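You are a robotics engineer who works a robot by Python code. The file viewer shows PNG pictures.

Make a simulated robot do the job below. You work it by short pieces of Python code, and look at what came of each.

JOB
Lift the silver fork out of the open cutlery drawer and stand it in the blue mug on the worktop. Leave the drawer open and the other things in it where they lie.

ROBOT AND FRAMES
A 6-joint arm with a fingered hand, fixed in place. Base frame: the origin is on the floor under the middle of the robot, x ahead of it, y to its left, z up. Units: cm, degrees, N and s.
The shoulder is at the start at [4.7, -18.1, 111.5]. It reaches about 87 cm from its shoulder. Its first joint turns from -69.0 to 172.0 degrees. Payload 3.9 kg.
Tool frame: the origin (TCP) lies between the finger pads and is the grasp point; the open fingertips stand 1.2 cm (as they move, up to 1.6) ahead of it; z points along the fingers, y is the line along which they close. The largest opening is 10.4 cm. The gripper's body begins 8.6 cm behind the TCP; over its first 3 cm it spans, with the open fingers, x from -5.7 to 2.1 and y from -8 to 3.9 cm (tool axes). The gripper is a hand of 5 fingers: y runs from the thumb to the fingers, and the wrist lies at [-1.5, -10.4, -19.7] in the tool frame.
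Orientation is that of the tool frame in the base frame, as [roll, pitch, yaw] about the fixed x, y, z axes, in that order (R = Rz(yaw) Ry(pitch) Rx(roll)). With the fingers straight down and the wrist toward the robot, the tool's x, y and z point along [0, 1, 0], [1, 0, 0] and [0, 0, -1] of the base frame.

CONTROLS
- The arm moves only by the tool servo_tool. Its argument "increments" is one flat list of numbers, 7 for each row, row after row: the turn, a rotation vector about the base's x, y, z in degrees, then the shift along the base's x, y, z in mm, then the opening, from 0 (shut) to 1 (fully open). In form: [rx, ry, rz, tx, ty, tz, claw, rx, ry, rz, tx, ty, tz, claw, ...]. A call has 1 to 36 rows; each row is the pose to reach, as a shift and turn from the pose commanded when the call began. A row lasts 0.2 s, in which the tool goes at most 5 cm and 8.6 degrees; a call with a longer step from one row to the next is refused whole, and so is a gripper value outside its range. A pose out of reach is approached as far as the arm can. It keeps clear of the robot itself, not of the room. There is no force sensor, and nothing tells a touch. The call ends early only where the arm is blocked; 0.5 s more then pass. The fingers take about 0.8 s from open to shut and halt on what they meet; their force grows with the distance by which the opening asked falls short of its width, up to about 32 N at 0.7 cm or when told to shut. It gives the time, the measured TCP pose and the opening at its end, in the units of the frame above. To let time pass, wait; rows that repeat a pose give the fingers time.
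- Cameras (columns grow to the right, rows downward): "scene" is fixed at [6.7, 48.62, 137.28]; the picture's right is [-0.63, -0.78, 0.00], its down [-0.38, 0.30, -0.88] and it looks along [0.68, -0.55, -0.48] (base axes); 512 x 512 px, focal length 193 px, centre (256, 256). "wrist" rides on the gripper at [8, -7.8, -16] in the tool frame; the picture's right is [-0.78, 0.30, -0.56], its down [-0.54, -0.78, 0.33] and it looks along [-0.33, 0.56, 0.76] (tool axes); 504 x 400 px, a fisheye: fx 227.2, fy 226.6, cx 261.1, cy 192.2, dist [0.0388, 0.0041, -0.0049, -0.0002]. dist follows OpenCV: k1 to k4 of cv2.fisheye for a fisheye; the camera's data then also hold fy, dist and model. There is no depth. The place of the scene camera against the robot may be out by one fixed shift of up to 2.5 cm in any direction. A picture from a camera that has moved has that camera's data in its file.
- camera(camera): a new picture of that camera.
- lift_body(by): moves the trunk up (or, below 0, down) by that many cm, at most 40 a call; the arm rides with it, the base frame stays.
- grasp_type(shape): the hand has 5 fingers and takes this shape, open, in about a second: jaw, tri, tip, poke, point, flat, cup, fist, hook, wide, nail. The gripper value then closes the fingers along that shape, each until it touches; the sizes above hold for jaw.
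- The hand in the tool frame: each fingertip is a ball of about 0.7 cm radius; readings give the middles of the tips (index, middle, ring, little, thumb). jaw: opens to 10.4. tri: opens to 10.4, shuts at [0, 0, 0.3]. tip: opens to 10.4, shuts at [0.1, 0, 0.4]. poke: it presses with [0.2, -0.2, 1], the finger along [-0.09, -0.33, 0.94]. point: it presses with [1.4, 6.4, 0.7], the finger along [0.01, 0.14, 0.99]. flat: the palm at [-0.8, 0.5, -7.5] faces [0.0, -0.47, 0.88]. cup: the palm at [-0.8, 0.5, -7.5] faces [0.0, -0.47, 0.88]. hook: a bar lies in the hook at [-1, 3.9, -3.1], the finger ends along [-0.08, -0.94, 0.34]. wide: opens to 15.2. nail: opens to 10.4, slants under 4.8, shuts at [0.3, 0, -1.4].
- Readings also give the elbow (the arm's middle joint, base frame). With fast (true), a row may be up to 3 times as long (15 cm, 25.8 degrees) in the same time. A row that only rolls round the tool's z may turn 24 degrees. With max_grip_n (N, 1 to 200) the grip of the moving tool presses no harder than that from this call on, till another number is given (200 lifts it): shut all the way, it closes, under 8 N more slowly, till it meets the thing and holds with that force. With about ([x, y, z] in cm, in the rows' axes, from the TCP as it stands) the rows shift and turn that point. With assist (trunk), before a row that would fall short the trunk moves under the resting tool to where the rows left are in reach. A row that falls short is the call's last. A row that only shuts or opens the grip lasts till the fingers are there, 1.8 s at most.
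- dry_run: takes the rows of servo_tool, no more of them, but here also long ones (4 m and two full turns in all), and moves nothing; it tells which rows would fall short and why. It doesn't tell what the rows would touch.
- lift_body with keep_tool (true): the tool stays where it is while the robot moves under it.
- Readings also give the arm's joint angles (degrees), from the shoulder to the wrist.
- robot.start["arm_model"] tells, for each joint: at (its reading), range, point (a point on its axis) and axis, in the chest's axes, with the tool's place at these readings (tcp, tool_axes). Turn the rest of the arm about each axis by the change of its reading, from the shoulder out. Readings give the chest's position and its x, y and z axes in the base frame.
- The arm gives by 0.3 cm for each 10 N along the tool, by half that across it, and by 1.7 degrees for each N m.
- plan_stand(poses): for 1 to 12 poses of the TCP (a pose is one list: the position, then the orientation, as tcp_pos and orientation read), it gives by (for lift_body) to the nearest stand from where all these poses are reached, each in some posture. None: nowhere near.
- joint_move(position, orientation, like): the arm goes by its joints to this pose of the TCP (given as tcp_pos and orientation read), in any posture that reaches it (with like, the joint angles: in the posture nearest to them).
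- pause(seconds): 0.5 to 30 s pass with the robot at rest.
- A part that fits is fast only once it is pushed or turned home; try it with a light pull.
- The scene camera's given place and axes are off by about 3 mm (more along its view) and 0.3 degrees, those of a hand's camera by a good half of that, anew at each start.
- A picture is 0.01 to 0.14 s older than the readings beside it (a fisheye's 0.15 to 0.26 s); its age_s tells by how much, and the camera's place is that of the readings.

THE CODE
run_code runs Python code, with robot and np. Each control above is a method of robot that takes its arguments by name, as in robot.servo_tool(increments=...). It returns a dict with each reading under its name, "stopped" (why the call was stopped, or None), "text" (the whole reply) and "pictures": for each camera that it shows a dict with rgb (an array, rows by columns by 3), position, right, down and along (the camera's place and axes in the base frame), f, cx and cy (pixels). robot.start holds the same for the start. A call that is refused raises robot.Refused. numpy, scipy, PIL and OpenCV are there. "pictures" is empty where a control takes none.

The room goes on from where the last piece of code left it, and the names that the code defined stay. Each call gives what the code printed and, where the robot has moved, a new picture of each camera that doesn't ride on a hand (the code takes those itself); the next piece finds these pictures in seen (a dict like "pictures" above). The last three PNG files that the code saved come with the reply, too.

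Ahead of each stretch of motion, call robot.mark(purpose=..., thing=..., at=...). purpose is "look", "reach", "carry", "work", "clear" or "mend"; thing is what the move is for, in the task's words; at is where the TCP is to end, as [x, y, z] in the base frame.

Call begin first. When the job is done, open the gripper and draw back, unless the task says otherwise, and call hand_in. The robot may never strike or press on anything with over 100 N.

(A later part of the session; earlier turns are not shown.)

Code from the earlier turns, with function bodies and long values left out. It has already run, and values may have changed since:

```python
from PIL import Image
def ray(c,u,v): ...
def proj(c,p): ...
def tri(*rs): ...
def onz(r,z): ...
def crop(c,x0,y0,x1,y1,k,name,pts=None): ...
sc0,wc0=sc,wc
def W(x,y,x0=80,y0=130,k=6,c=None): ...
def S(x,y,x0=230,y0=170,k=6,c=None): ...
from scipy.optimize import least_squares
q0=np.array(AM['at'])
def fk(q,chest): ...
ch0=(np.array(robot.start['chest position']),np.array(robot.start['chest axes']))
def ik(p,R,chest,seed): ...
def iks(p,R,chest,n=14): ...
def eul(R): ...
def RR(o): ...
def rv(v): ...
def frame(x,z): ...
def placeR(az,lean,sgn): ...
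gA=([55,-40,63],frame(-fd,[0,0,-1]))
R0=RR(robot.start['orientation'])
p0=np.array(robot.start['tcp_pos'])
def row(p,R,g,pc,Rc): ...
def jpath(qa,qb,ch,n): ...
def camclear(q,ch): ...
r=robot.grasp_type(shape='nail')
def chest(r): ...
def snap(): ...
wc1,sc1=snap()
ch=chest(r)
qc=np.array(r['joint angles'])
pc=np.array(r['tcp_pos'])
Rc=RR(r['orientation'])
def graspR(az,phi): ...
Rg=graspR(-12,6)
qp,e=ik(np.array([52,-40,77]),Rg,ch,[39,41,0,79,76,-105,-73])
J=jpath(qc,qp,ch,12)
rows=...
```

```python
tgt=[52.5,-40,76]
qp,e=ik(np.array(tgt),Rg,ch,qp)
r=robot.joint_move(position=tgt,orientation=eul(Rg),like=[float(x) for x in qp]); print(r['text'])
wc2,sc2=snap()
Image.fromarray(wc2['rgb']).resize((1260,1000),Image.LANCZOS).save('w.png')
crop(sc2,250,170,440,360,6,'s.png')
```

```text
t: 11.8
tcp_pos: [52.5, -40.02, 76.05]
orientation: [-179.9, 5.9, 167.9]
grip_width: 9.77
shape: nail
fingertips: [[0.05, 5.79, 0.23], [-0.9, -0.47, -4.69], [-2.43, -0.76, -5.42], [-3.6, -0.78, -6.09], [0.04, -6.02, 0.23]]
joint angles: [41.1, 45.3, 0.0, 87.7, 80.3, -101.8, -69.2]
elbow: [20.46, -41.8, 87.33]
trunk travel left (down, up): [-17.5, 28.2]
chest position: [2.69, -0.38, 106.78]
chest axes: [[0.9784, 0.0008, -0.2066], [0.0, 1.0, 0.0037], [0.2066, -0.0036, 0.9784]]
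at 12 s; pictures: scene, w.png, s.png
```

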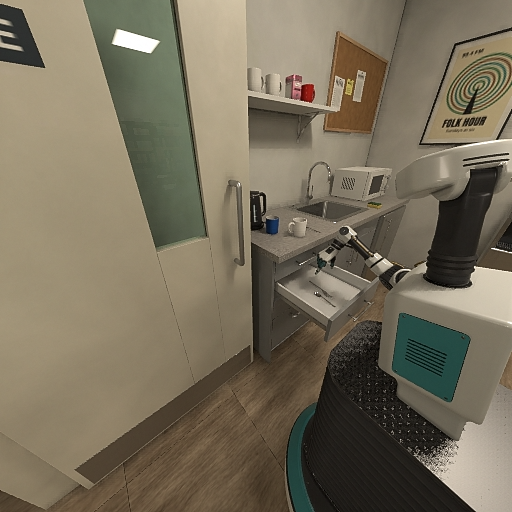

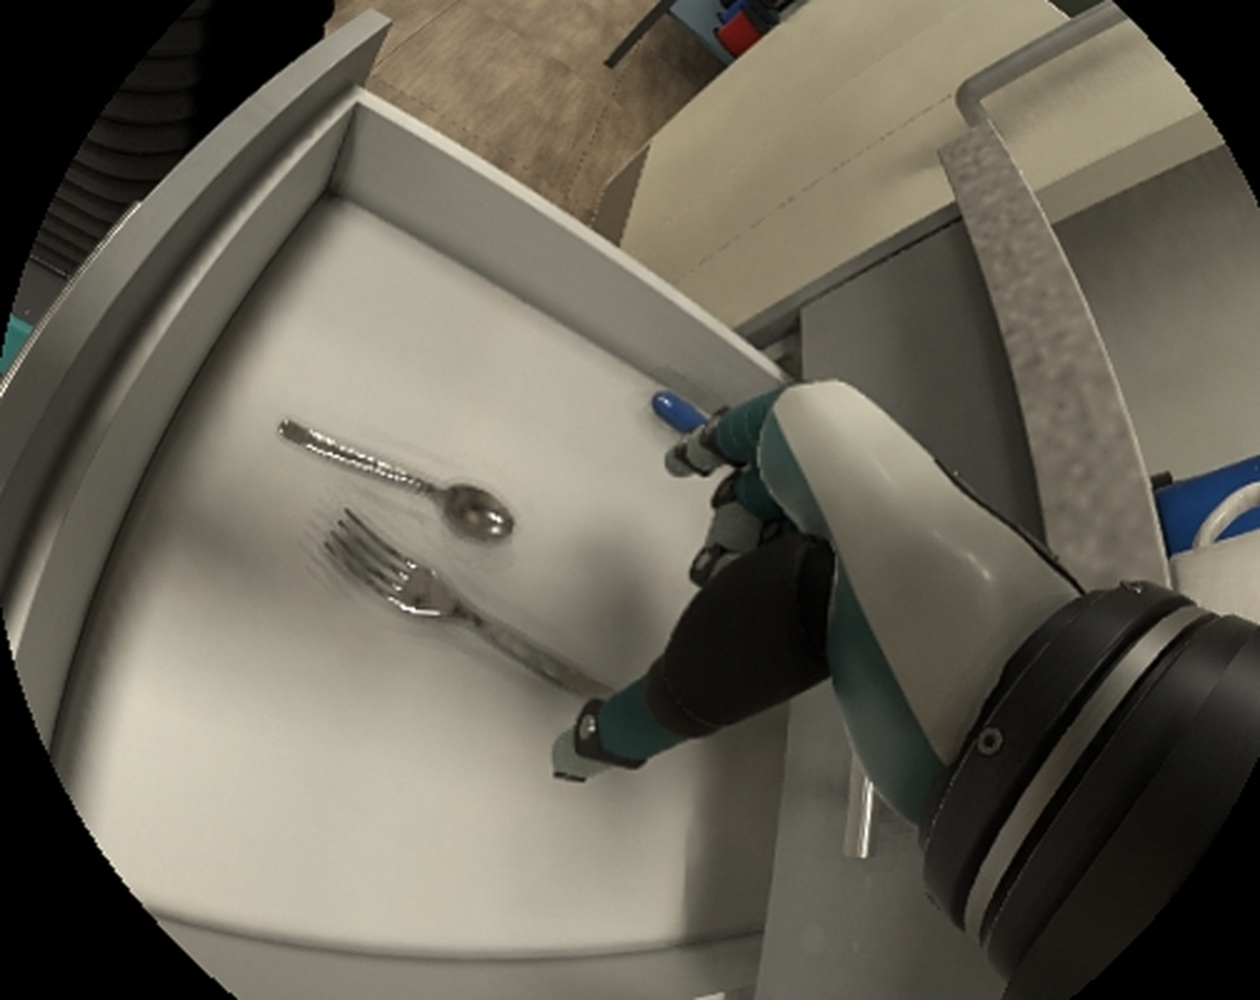

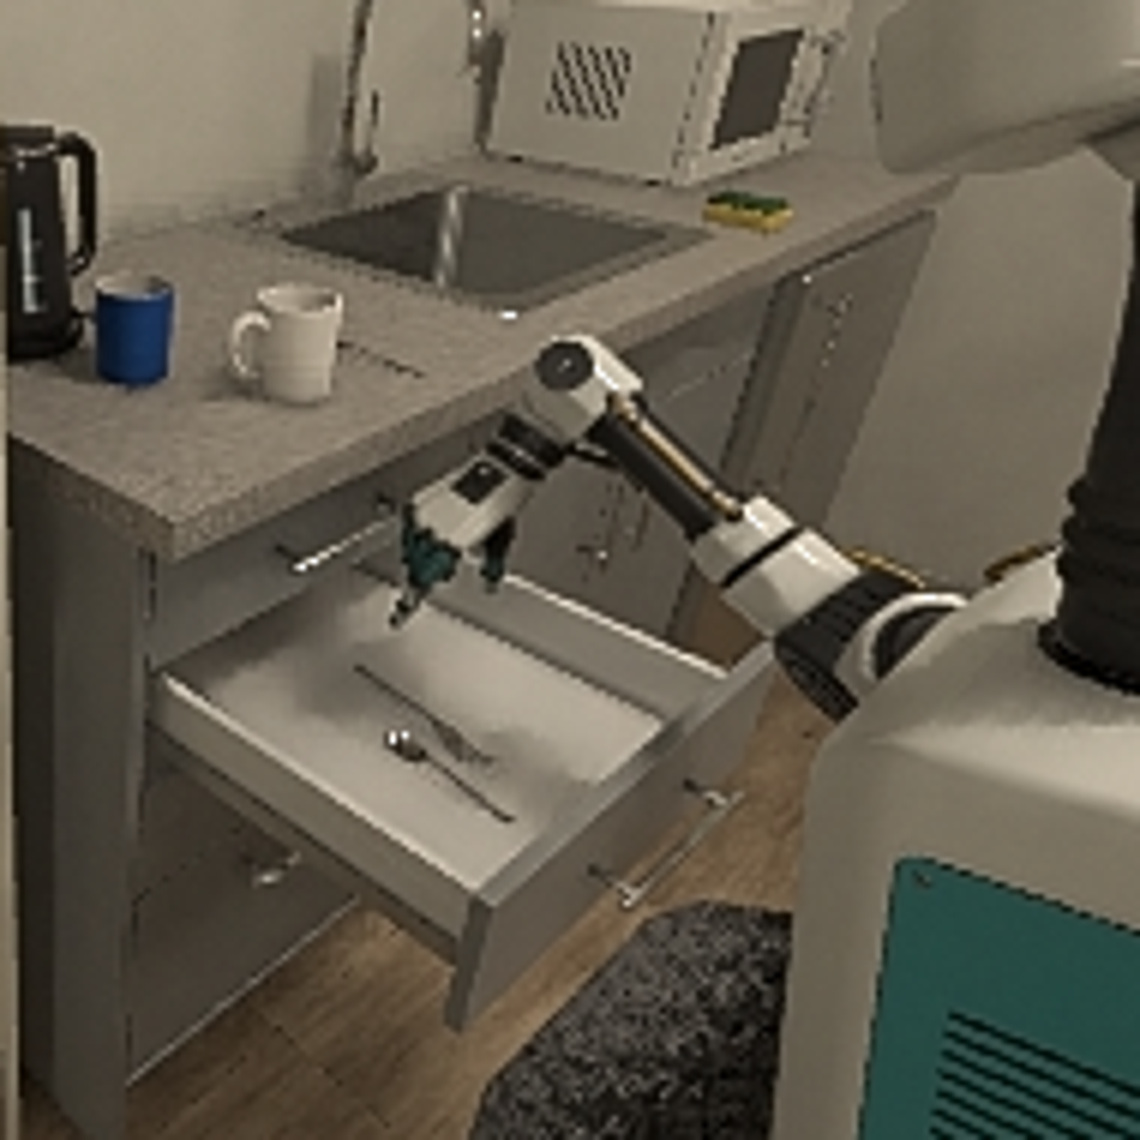

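```python
crop(wc2,100,150,280,320,6,'a.png')
crop(wc1,140,180,215,245,14,'b.png')
crop(wc0,140,185,215,250,14,'c.png')
print({k:v for k,v in wc2.items() if k!='rgb'})
```

```text
{'position': array([ 41.55, -45.59,  91.41]), 'right': array([0.76, 0.14, 0.63]), 'down': array([ 0.39, -0.88, -0.28]), 'along': array([ 0.52,  0.46, -0.73]), 'f': 227.2, 'cx': 261.1, 'cy': 192.2, 'fy': 226.6, 'dist': array([ 0.04,  0.  , -0.  , -0.  ]), 'model': 'fisheye', 'age_s': 0.241}
at 12 s; pictures: a.png, b.png, c.png
```

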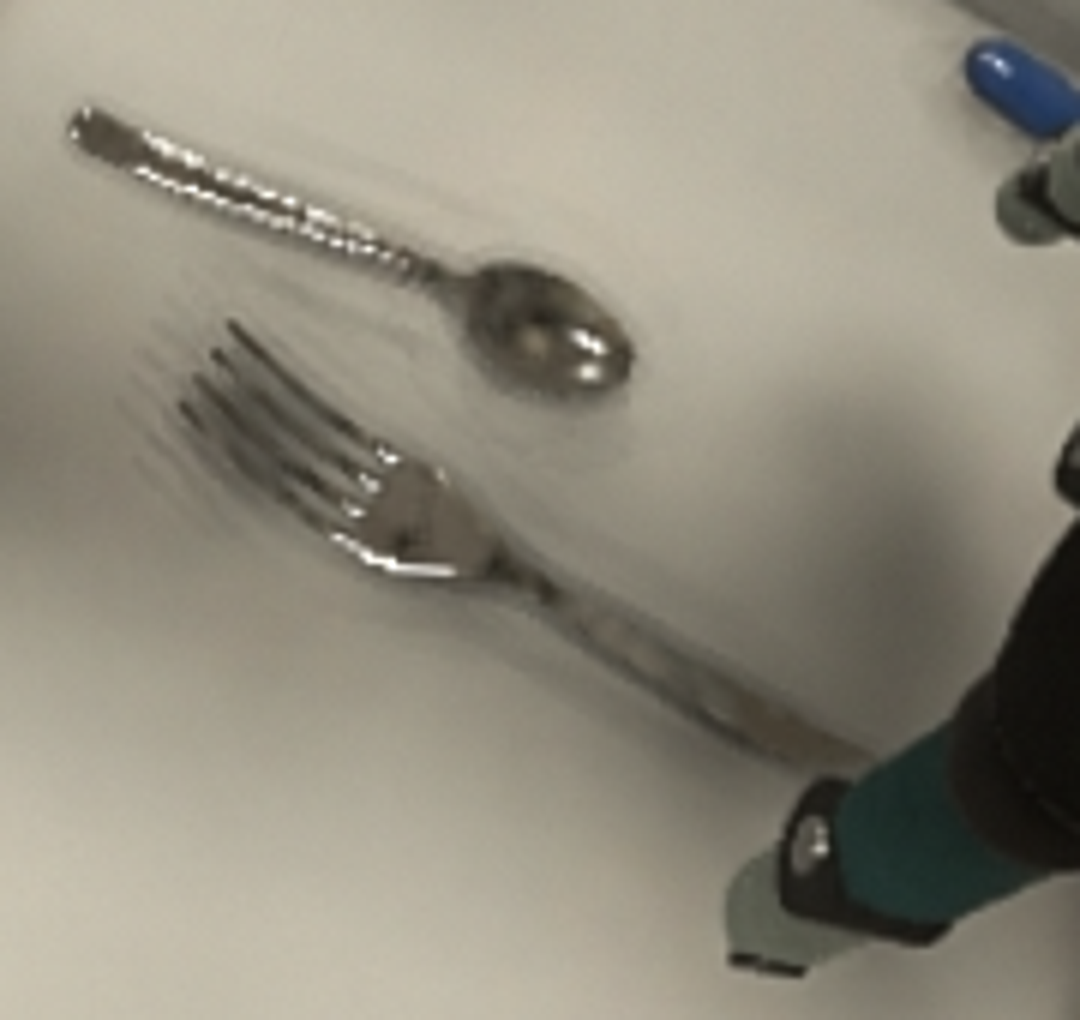

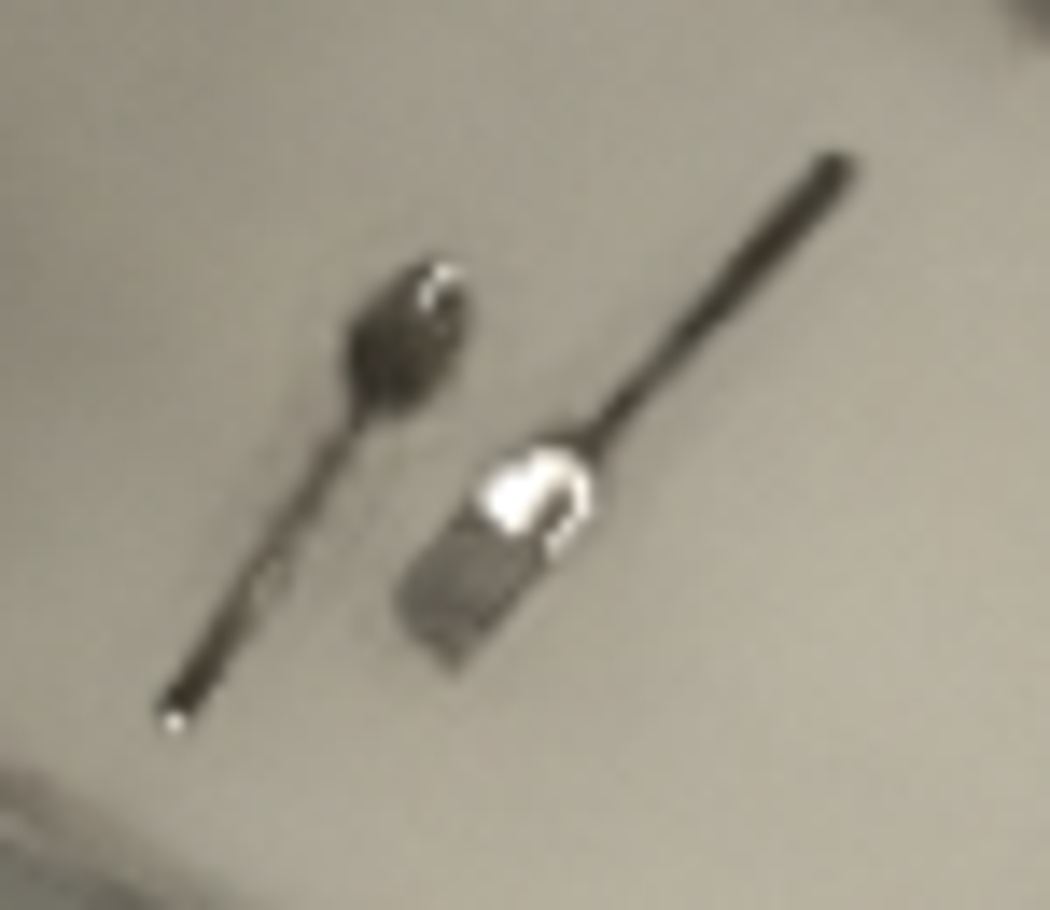

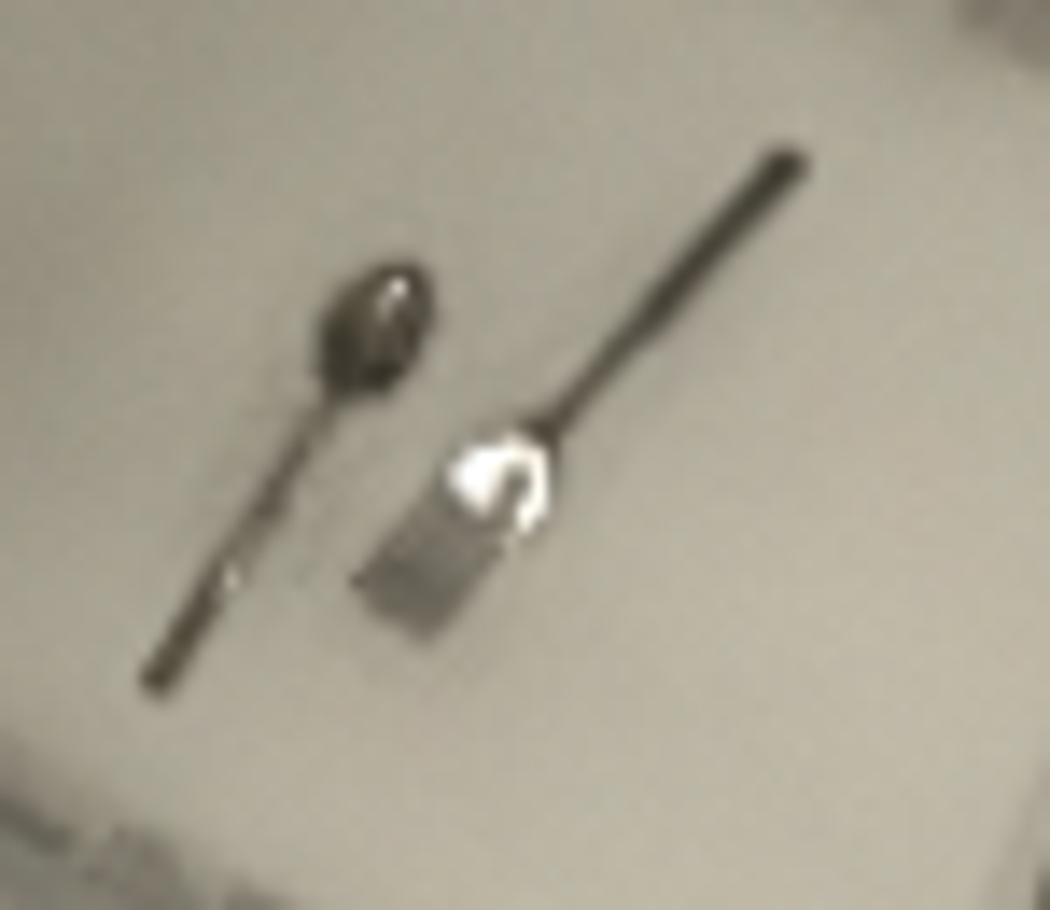

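```python
def px(x,y,x0,y0,k): return np.array([x0+x/k-.5,y0+y/k-.5])
A2=lambda x,y:px(x,y,100,150,6); B1=lambda x,y:px(x,y,140,180,14); C0=lambda x,y:px(x,y,140,185,14)
F2=lambda x,y:px(x,y,0,0,2.5); F1=lambda x,y:px(x,y,0,0,2); A0=lambda x,y:px(x,y,80,130,6); S0=lambda x,y:px(x,y,230,170,6)
cams={'w0':wc0,'w1':wc1,'w2':wc2,'s':sc0}
obs={
'spoon end':{'w2':A2(73,122),'w1':B1(168,728),'w0':C0(150,695),'s':S0(635,821)},
'spoon bowl':{'w2':A2(548,330),'w1':B1(406,337),'w0':C0(375,328),'s':S0(524,745)},
'spoon tip':{'w2':A2(633,367),'w1':B1(448,260),'w0':C0(413,262)},
'tine L':{'w2':A2(230,320),'w1':B1(395,608),'w0':C0(355,585)},
'tine R':{'w2':A2(180,403),'w1':B1(452,668),'w0':C0(418,640)},
'neck':{'w2':A2(505,562),'w1':B1(590,437),'w0':C0(545,428),'s':S0(553,720)},
'fork end':{'w1':B1(845,157),'w0':C0(797,150),'s':S0(474,666)},
'blue end':{'w2':A2(993,65),'w0':A0(436,228),'w1':F1(309,323)},
'front L top':{'w2':F2(381,16),'w0':A0(62,507),'w1':F1(177,421),'s':S0(597,893)},
'floor corner':{'w2':F2(334,195),'w0':A0(178,548)},
'upper handle R':{'w2':F2(857,855),'w0':A0(885,365),'w1':F1(465,369),'s':S0(540,505)},
'worktop corner':{'w2':F2(987,120),'w0':F1(288,221),'w1':F1(294,201),'s':S0(296,522)},
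'blue rim':{'w0':px(299,452,190,10,6),'w1':F1(495,150),'s':px(245,180,255,205,14)},
'white rim':{'w0':px(348,680,190,10,6),'w1':F1(514,226),'s':px(630,210,255,205,14)},
}
for k,o in obs.items():
    rs=[ray(cams[c],*u) for c,u in o.items() if c!='s']
    print(k,tri(*rs))
def adj(c,x,name):
    d=dict(c);M=np.c_[c['right'],c['down'],c['along']]
    if name=='s':
        d['position']=c['position']+x[6:9]; M=M@rv(x[9:12])
    else:
        d['position']=c['position']+M@x[0:3]; M=M@rv(x[3:6])
    d['right'],d['down'],d['along']=M.T
    return d
def ba(obs,cams):
    ks=list(obs); X0=np.concatenate([tri(*[ray(cams[c],*u) for c,u in obs[k].items()])[0] for k in ks])
    def f(x):
        cs={n:adj(c,x,n) for n,c in cams.items()}
        res=[x[0:3]/.2,x[3:6]/.2,x[6:9]/1.5,x[9:12]/.3]
        for i,k in enumerate(ks):
            for c,u in obs[k].items(): res.append((proj(cs[c],x[12+3*i:15+3*i])-u)/.5)
        return np.concatenate(res)
    s=least_squares(f,np.r_[np.zeros(12),X0],loss='soft_l1')
    cov=np.linalg.inv(s.jac.T@s.jac); sd=np.sqrt(np.diag(cov))
    print('cam',s.x[:12],'rms',np.sqrt(np.mean(s.fun**2)))
    for i,k in enumerate(ks): print(k,s.x[12+3*i:15+3*i],sd[12+3*i:15+3*i])
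    return s.x[:12],{k:s.x[12+3*i:15+3*i] for i,k in enumerate(ks)}
xc,PP=ba(obs,cams)
```

```text
spoon end (array([ 38.82, -33.87,  61.  ]), [0.09, 0.06, 0.15])
spoon bowl (array([ 50.85, -34.14,  61.58]), [0.01, 0.05, 0.05])
spoon tip (array([ 53.32, -34.09,  61.34]), [0.01, 0.08, 0.07])
tine L (array([ 43.76, -37.2 ,  63.2 ]), [0.21, 0.13, 0.21])
tine R (array([ 43.3 , -39.25,  63.2 ]), [0.12, 0.03, 0.15])
neck (array([ 51.39, -39.7 ,  60.95]), [0.14, 0.07, 0.15])
fork end (array([ 65.75, -42.9 ,  55.1 ]), [0.06, 0.06])
blue end (array([ 61.67, -20.79,  62.6 ]), [0.04, 0.09, 0.06])
front L top (array([ 31.5 , -13.98,  72.16]), [0.04, 0.2, 0.17])
floor corner (array([ 34.61, -18.77,  62.19]), [0.31, 0.31])
upper handle R (array([ 61.66, -48.42,  79.56]), [0.35, 0.03, 0.36])
worktop corner (array([ 61.59, -11.78,  90.79]), [0.26, 0.32, 0.35])
blue rim (array([ 87.23, -30.34,  99.58]), [0.13, 0.13])
white rim (array([ 71.92, -39.35, 101.21]), [0.07, 0.07])
cam [ 0.06 -0.15  0.07 -0.05  0.24 -0.1  -1.23 -0.92 -0.9  -0.19  0.04  0.09] rms 0.5946320161953251
spoon end [ 38.97 -34.16  62.03] [0.13 0.17 0.37]
spoon bowl [ 50.61 -34.46  62.95] [0.15 0.17 0.41]
spoon tip [ 52.98 -34.42  62.74] [0.21 0.21 0.53]
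tine L [ 43.68 -37.48  64.43] [0.13 0.19 0.54]
tine R [ 43.28 -39.44  64.53] [0.13 0.16 0.52]
neck [ 51.04 -39.88  62.92] [0.17 0.16 0.48]
fork end [ 62.6  -42.45  61.86] [0.34 0.27 0.62]
blue end [ 61.4  -21.26  63.48] [0.22 0.26 0.4 ]
front L top [ 31.75 -14.33  72.44] [0.16 0.21 0.27]
floor corner [ 34.7  -19.28  62.75] [0.16 0.26 0.36]
upper handle R [ 61.88 -48.61  79.69] [0.26 0.19 0.28]
worktop corner [ 61.59 -12.08  91.02] [0.22 0.24 0.25]
blue rim [ 86.48 -30.58 100.33] [0.55 0.25 0.43]
white rim [ 73.04 -39.7  100.57] [0.46 0.24 0.43]
at 12 s; pictures: none, as the robot has not moved
```

```python
cmd_p=np.array(tgt,float); cmd_R=Rg.copy()
def go(ways,dry=False,**kw):
    global cmd_p,cmd_R
    rows=[]
    for p,R,g in ways: rows+=row(p,R,g,cmd_p,cmd_R)
    rows=[float(x) for x in rows]
    if dry: return robot.dry_run(increments=rows)
    r=robot.servo_tool(increments=rows,**kw)
    cmd_p=np.array(ways[-1][0],float); cmd_R=ways[-1][1].copy()
    return r
ways=[([52.7,-40.1,74.8],Rg,.8),([53.0,-40.25,72.5],Rg,.6),([53.4,-40.45,70],Rg,.4),([53.9,-40.58,67.8],Rg,.26),([54.2,-40.65,66.4],Rg,.24),([54.3,-40.67,66],Rg,.24)]
print(go(ways,dry=True)['text'])
r=go(ways); print(r['text'])
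wc3,sc3=snap()
Image.fromarray(wc3['rgb']).resize((1260,1000),Image.LANCZOS).save('w.png')
crop(sc3,280,225,390,325,10,'s.png')
crop(wc3,140,150,340,330,6,'a.png')
```

```text
every row is in reach
fingertips at the last pose, as now bent (base frame): [[55.5, -35.0, 65.8], [54.6, -41.1, 70.8], [56.0, -41.8, 71.7], [57.0, -42.1, 72.4], [53.1, -46.5, 65.8]]
t: 16.1
tcp_pos: [54.23, -40.69, 66.16]
orientation: [-179.9, 5.8, 167.9]
grip_width: 2.78
shape: nail
fingertips: [[0.29, 1.59, -1.53], [-0.9, -0.38, -4.97], [-2.46, -0.69, -5.51], [-3.68, -0.77, -6.24], [0.14, -2.3, -1.6]]
joint angles: [42.1, 36.5, 0.0, 71.1, 69.0, -96.6, -84.3]
elbow: [22.44, -37.74, 84.41]
joints allow a turn about the tool's z of: [210.0, -30.0]
trunk travel left (down, up): [-17.5, 28.2]
chest position: [2.7, -0.36, 106.78]
chest axes: [[0.9784, 0.0007, -0.2067], [0.0, 1.0, 0.0036], [0.2067, -0.0035, 0.9784]]
at 16 s; pictures: scene, w.png, s.png, a.png
```

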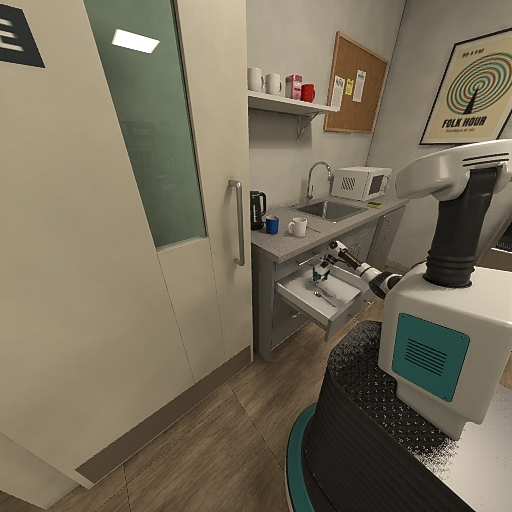

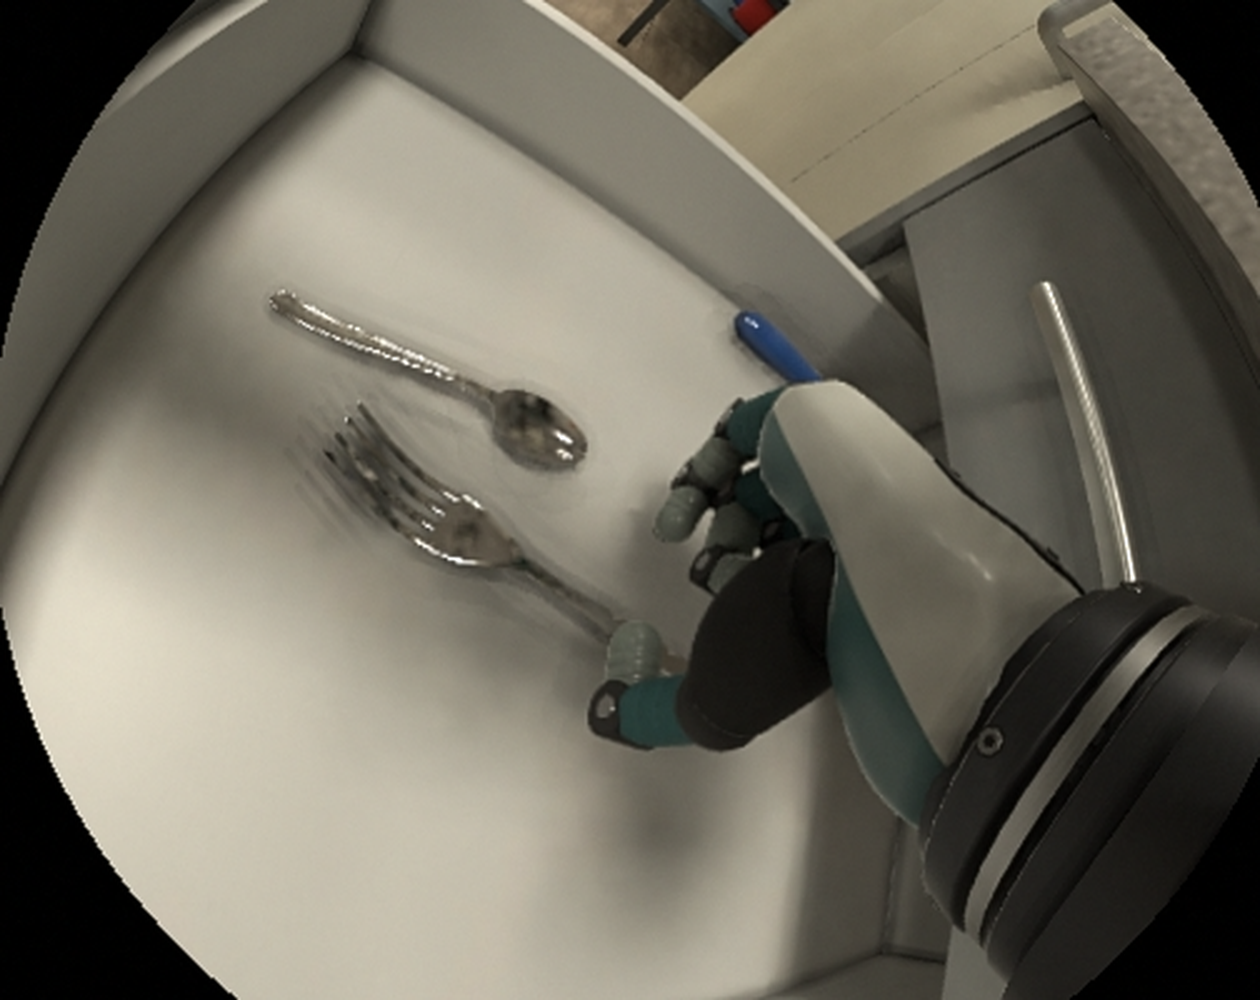

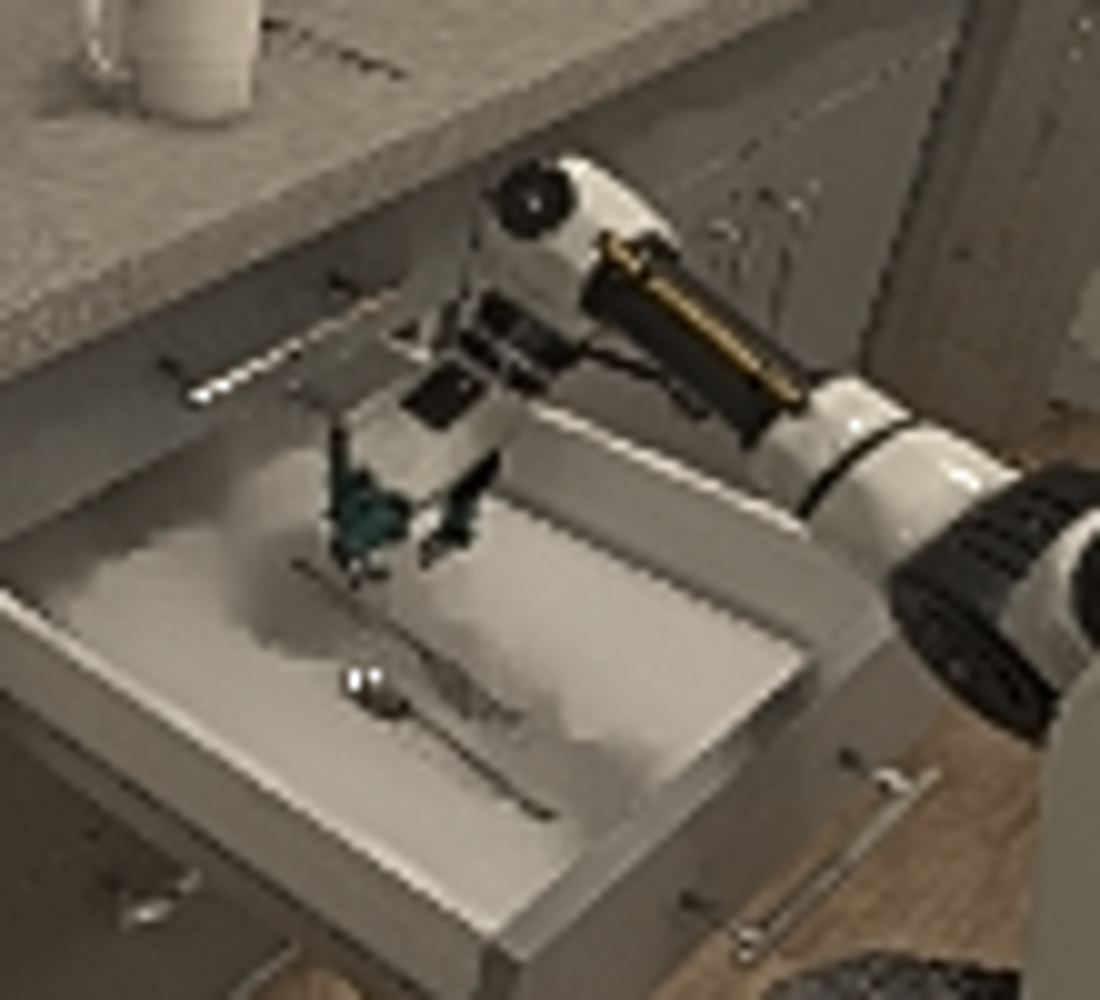

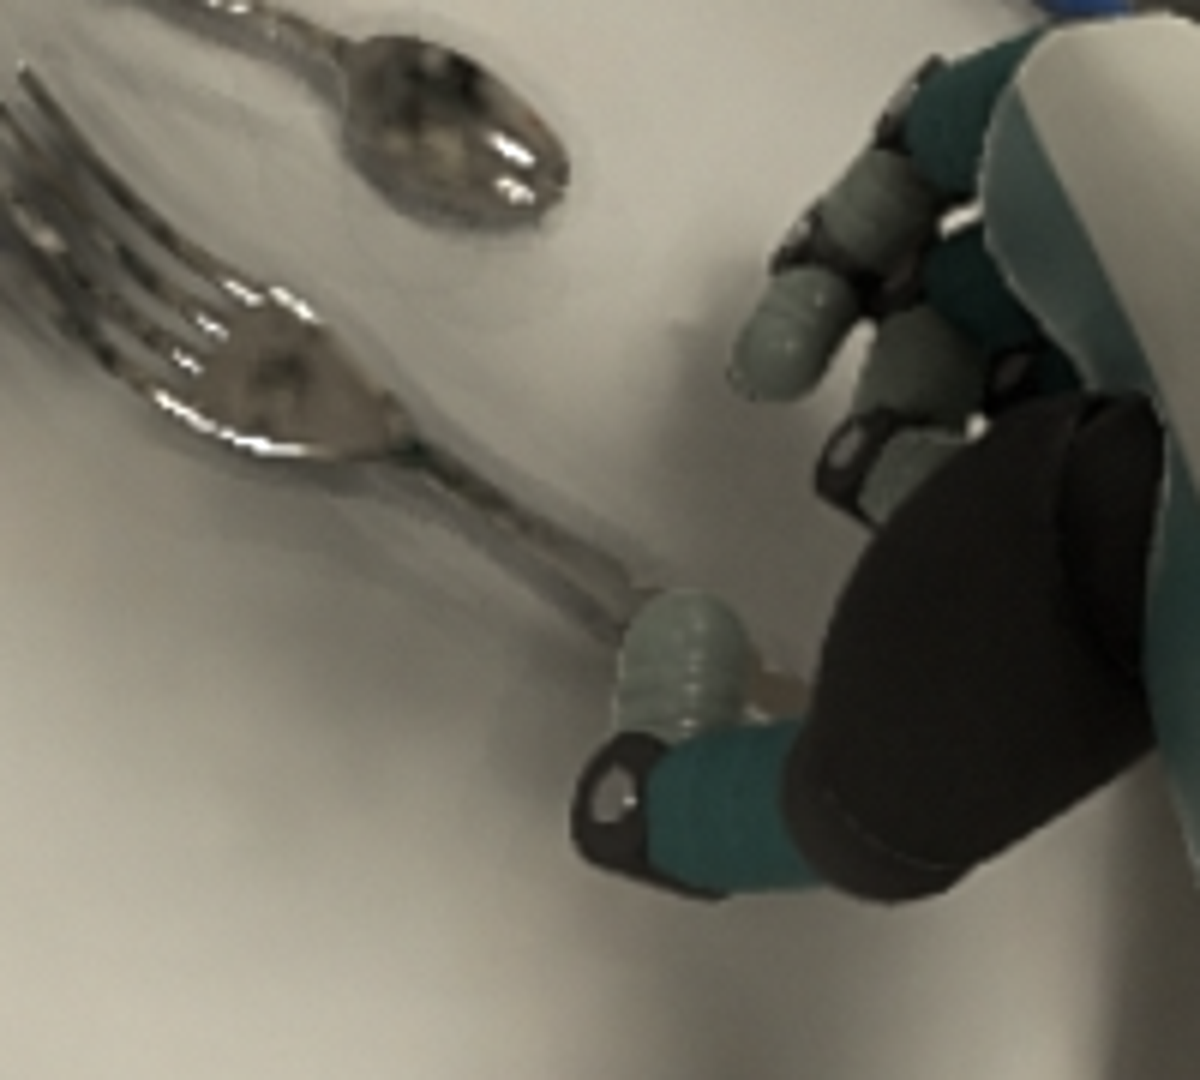

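```python
crop(wc3,95,100,275,270,6,'a.png')
crop(wc3,110,0,190,60,8,'b.png')
crop(wc2,100,50,180,110,8,'c.png')
```

```text
at 16 s; pictures: a.png, b.png, c.png
```

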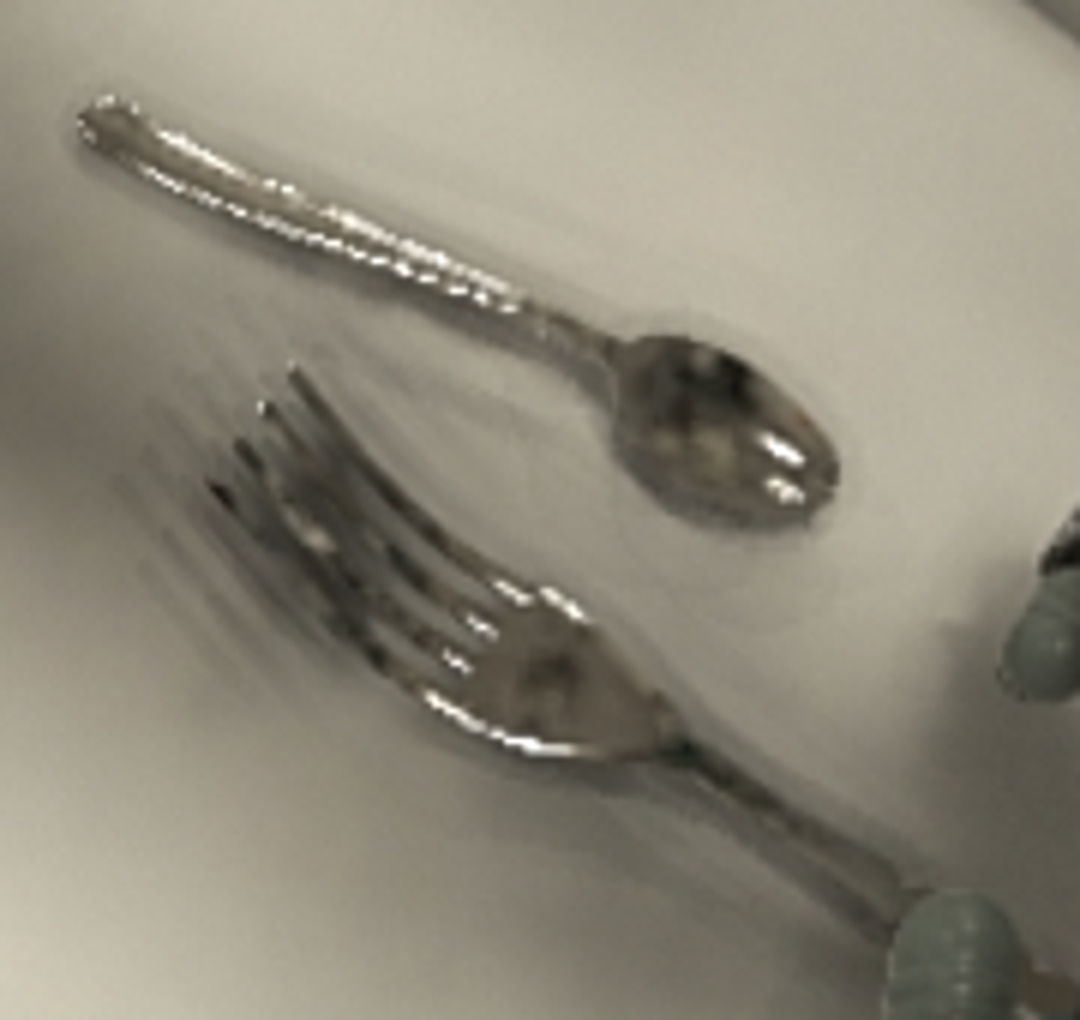

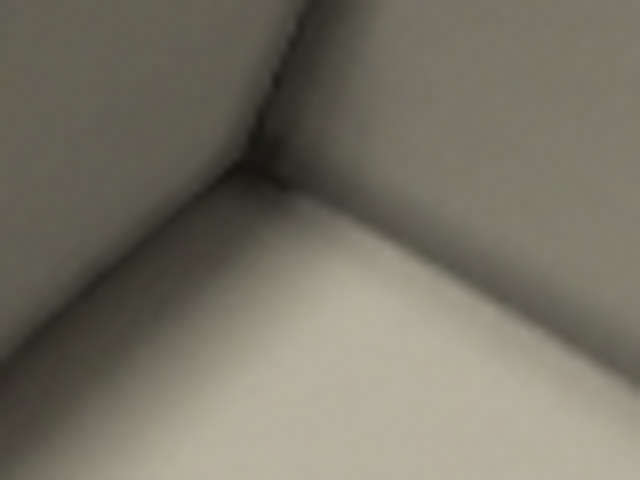

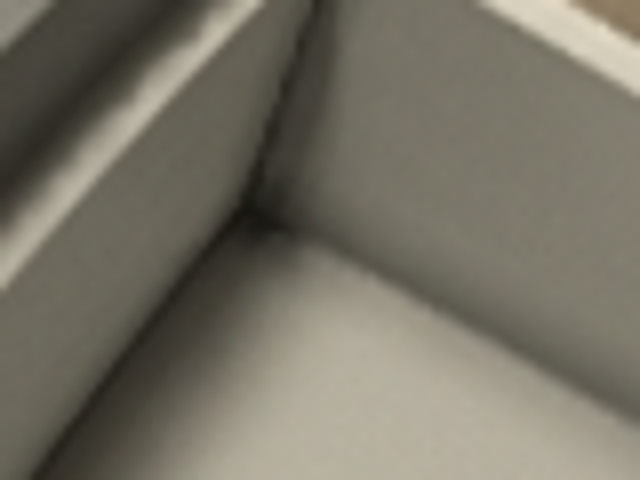

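```python
A3=lambda x,y:px(x,y,95,100,6)
cams['w3']=wc3
obs['spoon end']['w3']=A3(82,114); obs['spoon bowl']['w3']=A3(725,430); obs['spoon tip']['w3']=A3(835,492)
obs['tine L']['w3']=A3(292,367); obs['tine R']['w3']=A3(209,482); obs['neck']['w3']=A3(680,738)
obs['tine 2']={'w2':A2(212,350),'w3':A3(263,403)}; obs['tine 3']={'w2':A2(194,375),'w3':A3(238,440)}
obs['floor corner']={'w2':px(248,208,100,50,8),'w3':px(248,162,110,0,8)}
obs['blue end']['w3']=F2(749,324)
obs['upper handle L']={'w3':F2(1042,286),'w0':A0(598,177),'w1':F1(367,302),'s':S0(415,570)}
xc,PP=ba(obs,cams)
for k in ('spoon end','spoon tip','tine L','tine R','tine 2','tine 3','floor corner','neck'):
    print(k,tri(ray(wc2,*obs[k]['w2']),ray(wc3,*obs[k]['w3'])))
c3=adj(wc3,xc,'w3'); c2=adj(wc2,xc,'w2')
for z in (62,62.5,63):
    print(z,'handle edges',onz(ray(c3,*A3(900,865)),z),onz(ray(c3,*A3(870,935)),z),'| w2',onz(ray(c2,*A2(720,665)),z),onz(ray(c2,*A2(695,722)),z))
Rm=RR(r['orientation']);pm=np.array(r['tcp_pos'])
tips=[pm+Rm@np.array(t) for t in r['fingertips']]
crop(c3,140,150,340,330,6,'a.png',pts=[tips[0],tips[4]]+[PP['neck']+(PP['fork end']-PP['neck'])*s for s in np.linspace(0,1,8)])
```

```text
cam [ 0.19 -0.18  0.18 -0.08 -0.04  0.01 -1.25 -0.58 -0.88 -0.21  0.08  0.18] rms 0.6310823117969157
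spoon end [ 38.9  -33.98  61.73] [0.12 0.13 0.36]
spoon bowl [ 50.69 -34.26  62.45] [0.14 0.14 0.38]
spoon tip [ 53.19 -34.16  62.08] [0.16 0.15 0.4 ]
tine L [ 43.71 -37.24  63.68] [0.12 0.15 0.41]
tine R [ 43.32 -39.25  63.67] [0.13 0.14 0.42]
neck [ 51.13 -39.76  62.73] [0.16 0.13 0.43]
fork end [ 62.52 -42.18  61.73] [0.34 0.23 0.63]
blue end [ 61.55 -20.95  63.05] [0.18 0.2  0.36]
front L top [ 31.74 -14.05  72.33] [0.14 0.17 0.34]
floor corner [ 33.76 -18.19  61.68] [0.17 0.38 0.44]
upper handle R [ 61.82 -48.51  79.67] [0.26 0.16 0.35]
worktop corner [ 61.76 -11.93  90.87] [0.2  0.21 0.33]
blue rim [ 86.53 -30.5  100.17] [0.55 0.22 0.48]
white rim [ 73.06 -39.62 100.41] [0.45 0.21 0.47]
tine 2 [ 43.55 -37.98  63.81] [0.13 0.19 0.51]
tine 3 [ 43.43 -38.53  63.57] [0.12 0.18 0.53]
upper handle L [ 61.52 -28.49  79.74] [0.17 0.17 0.31]
spoon end (array([ 38.78, -34.25,  61.76]), [0.05, 0.05])
spoon tip (array([ 53.08, -34.32,  61.92]), [0.0, 0.0])
tine L (array([ 43.56, -37.39,  63.43]), [0.02, 0.02])
tine R (array([ 43.17, -39.33,  63.17]), [0.03, 0.03])
tine 2 (array([ 43.4 , -38.2 ,  63.71]), [0.02, 0.02])
tine 3 (array([ 43.27, -38.74,  63.47]), [0.0, 0.0])
floor corner (array([ 33.6 , -18.42,  61.66]), [0.07, 0.07])
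neck (array([ 50.84, -40.1 ,  63.06]), [0.01, 0.01])
62 handle edges [ 56.01 -40.28  62.  ] [ 55.65 -41.62  62.  ] | w2 [ 57.22 -40.49  62.  ] [ 56.86 -42.    62.  ]
62.5 handle edges [ 55.68 -40.42  62.5 ] [ 55.33 -41.73  62.5 ] | w2 [ 56.96 -40.58  62.5 ] [ 56.6  -42.05  62.5 ]
63 handle edges [ 55.35 -40.57  63.  ] [ 55.01 -41.84  63.  ] | w2 [ 56.7  -40.66  63.  ] [ 56.35 -42.11  63.  ]
at 16 s; pictures: a.png
```

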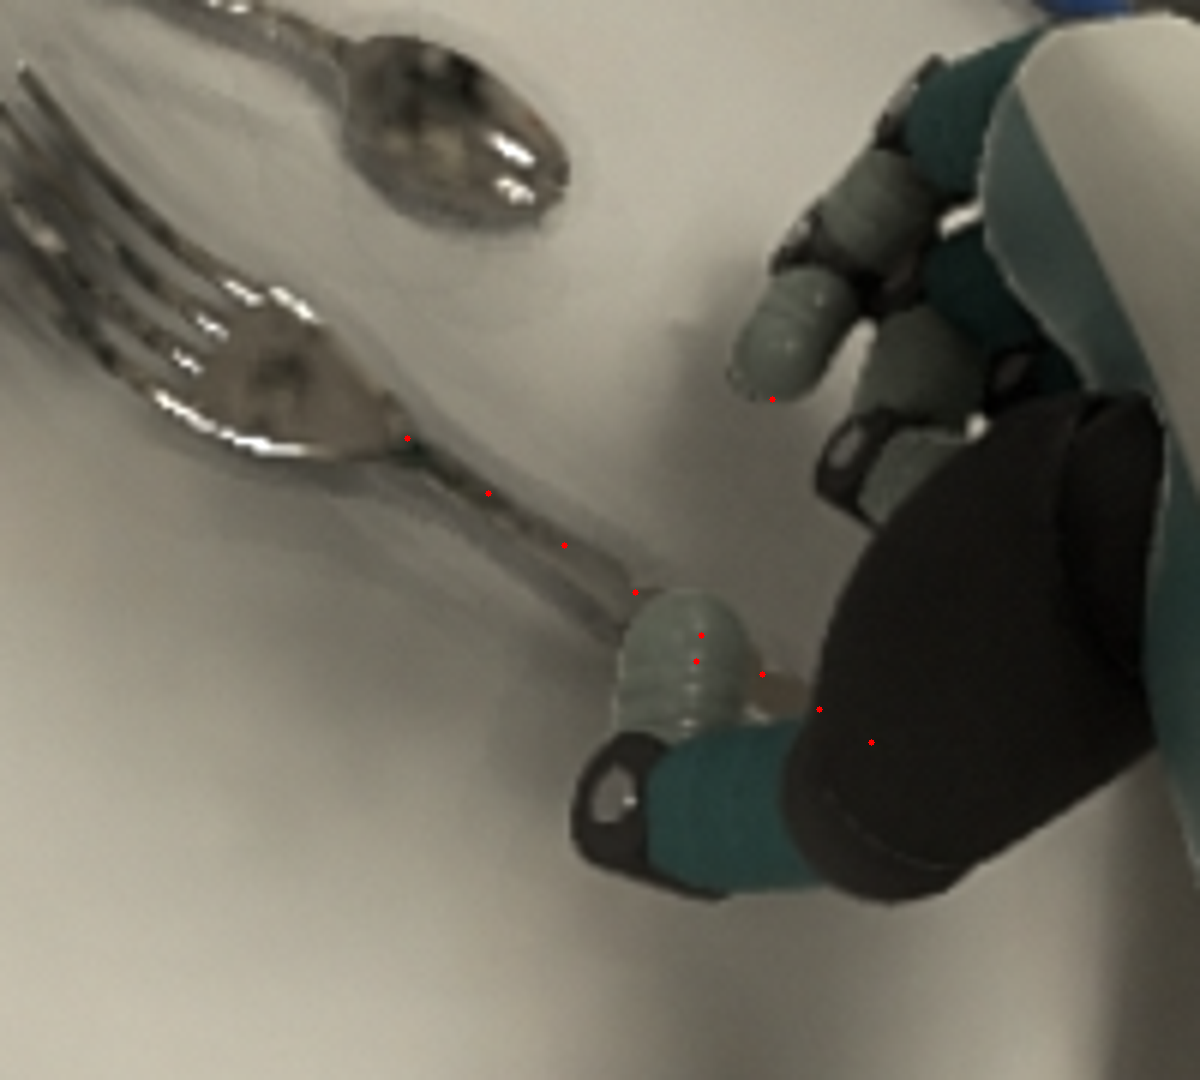

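```python
def state():
    w=robot.camera(camera='wrist'); return w
w=state(); print(w.get('fingertips'),w.get('grip_width'),w.get('tcp_pos'))
off=Rg@np.array([0.22,-0.2,-1.5]); gp=np.array([55.0,-40.85,0])-off; print(gp)
ways=[([gp[0]-.5,gp[1]+.02,65.0],Rg,.24),([gp[0]-.2,gp[1],63.6],Rg,.24),([gp[0],gp[1],62.4],Rg,.24),([gp[0],gp[1],61.6],Rg,.24),([gp[0],gp[1],61.1],Rg,.24),([gp[0],gp[1],60.75],Rg,.24)]
print(go(ways,dry=True)['text'])
r=go(ways); print(r['text'])
wc4,sc4=snap()
w=state(); print(w.get('fingertips'),w.get('grip_width'),w.get('tcp_pos'))
crop(wc4,140,120,340,320,6,'a.png')
crop(sc4,280,225,390,325,10,'s.png')
```

```text
None None None
[ 55.41 -40.73  -1.47]
every row is in reach
fingertips at the last pose, as now bent (base frame): [[55.3, -39.1, 62.2], [55.7, -41.2, 65.7], [57.1, -41.8, 66.6], [58.1, -42.1, 67.4], [54.6, -42.9, 62.3]]
t: 17.6
tcp_pos: [55.38, -40.79, 60.96]
orientation: [-179.8, 5.7, 167.9]
grip_width: 2.58
shape: nail
fingertips: [[0.28, 1.88, -1.39], [-0.91, -0.34, -4.74], [-2.57, -0.71, -5.5], [-3.59, -0.84, -6.23], [0.17, -2.06, -1.48]]
joint angles: [46.9, 31.7, 0.0, 56.2, 62.7, -92.4, -94.4]
elbow: [25.13, -35.5, 84.7]
joints allow a turn about the tool's z of: [240.0, -20.0]
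trunk travel left (down, up): [-17.5, 28.2]
chest position: [2.71, -0.35, 106.78]
chest axes: [[0.9784, 0.0007, -0.2068], [0.0, 1.0, 0.0034], [0.2068, -0.0033, 0.9784]]
None None None
at 18 s; pictures: scene, a.png, s.png
```

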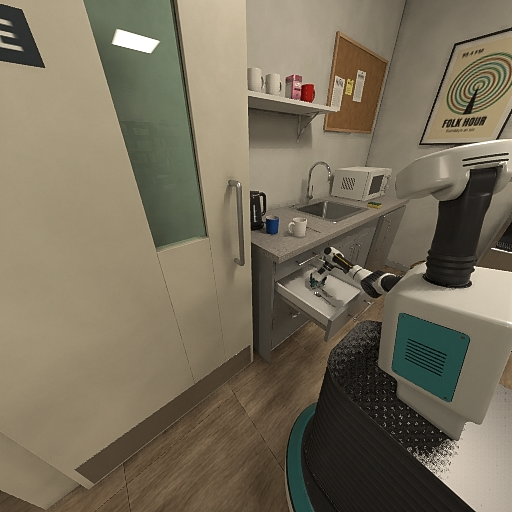

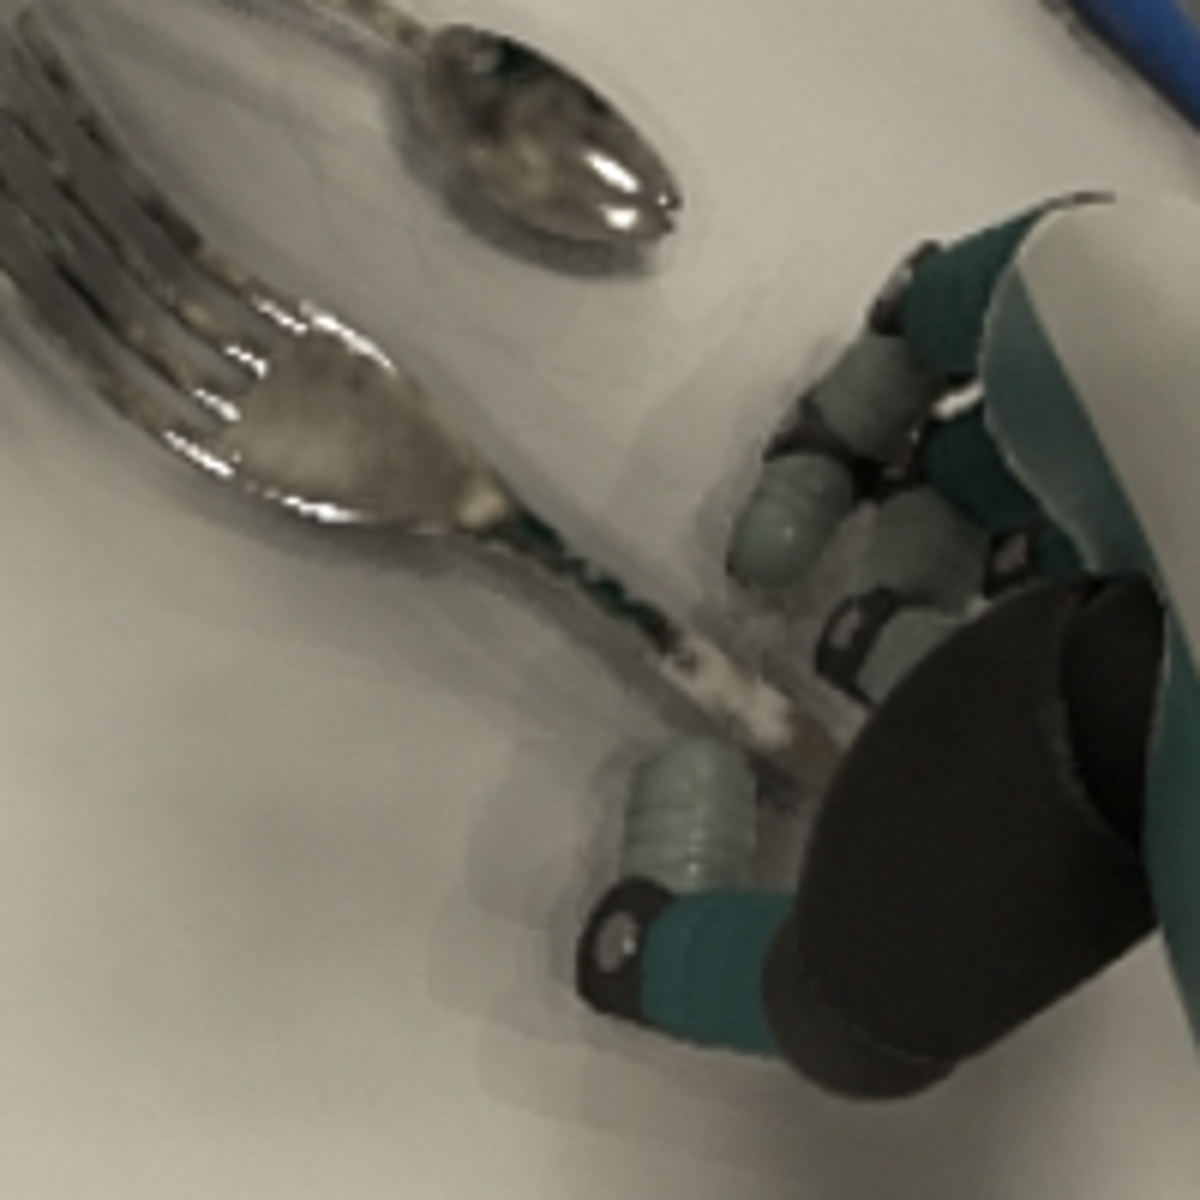

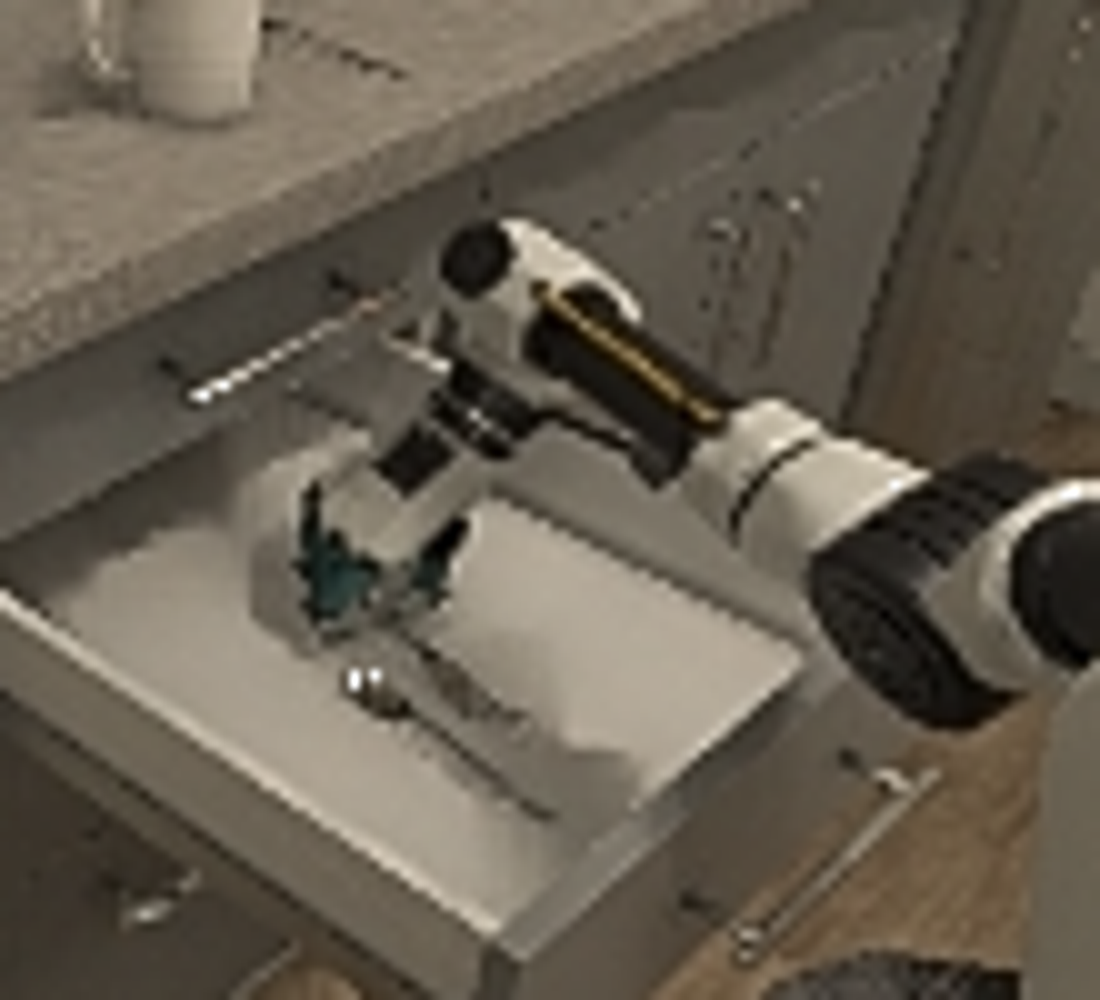

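```python
for c in (wc2,wc3,wc4): print(c['position'])
print('predicted', cmd_p+Rg@[8,-7.8,-16], np.array([54.3,-40.67,66])+Rg@[8,-7.8,-16], np.array(tgt)+Rg@[8,-7.8,-16])
crop(wc4,90,60,270,230,6,'a.png',pts=[PP[k] for k in ('spoon end','spoon tip','tine L','tine R','tine 2','tine 3','neck')])
crop(wc4,215,180,305,290,10,'b.png')
```

```text
[ 41.55 -45.59  91.41]
[ 43.14 -46.16  81.29]
[ 44.34 -46.38  76.23]
predicted [ 44.37 -46.36  75.83] [ 43.26 -46.3   81.08] [ 41.46 -45.63  91.08]
at 18 s; pictures: a.png, b.png
```

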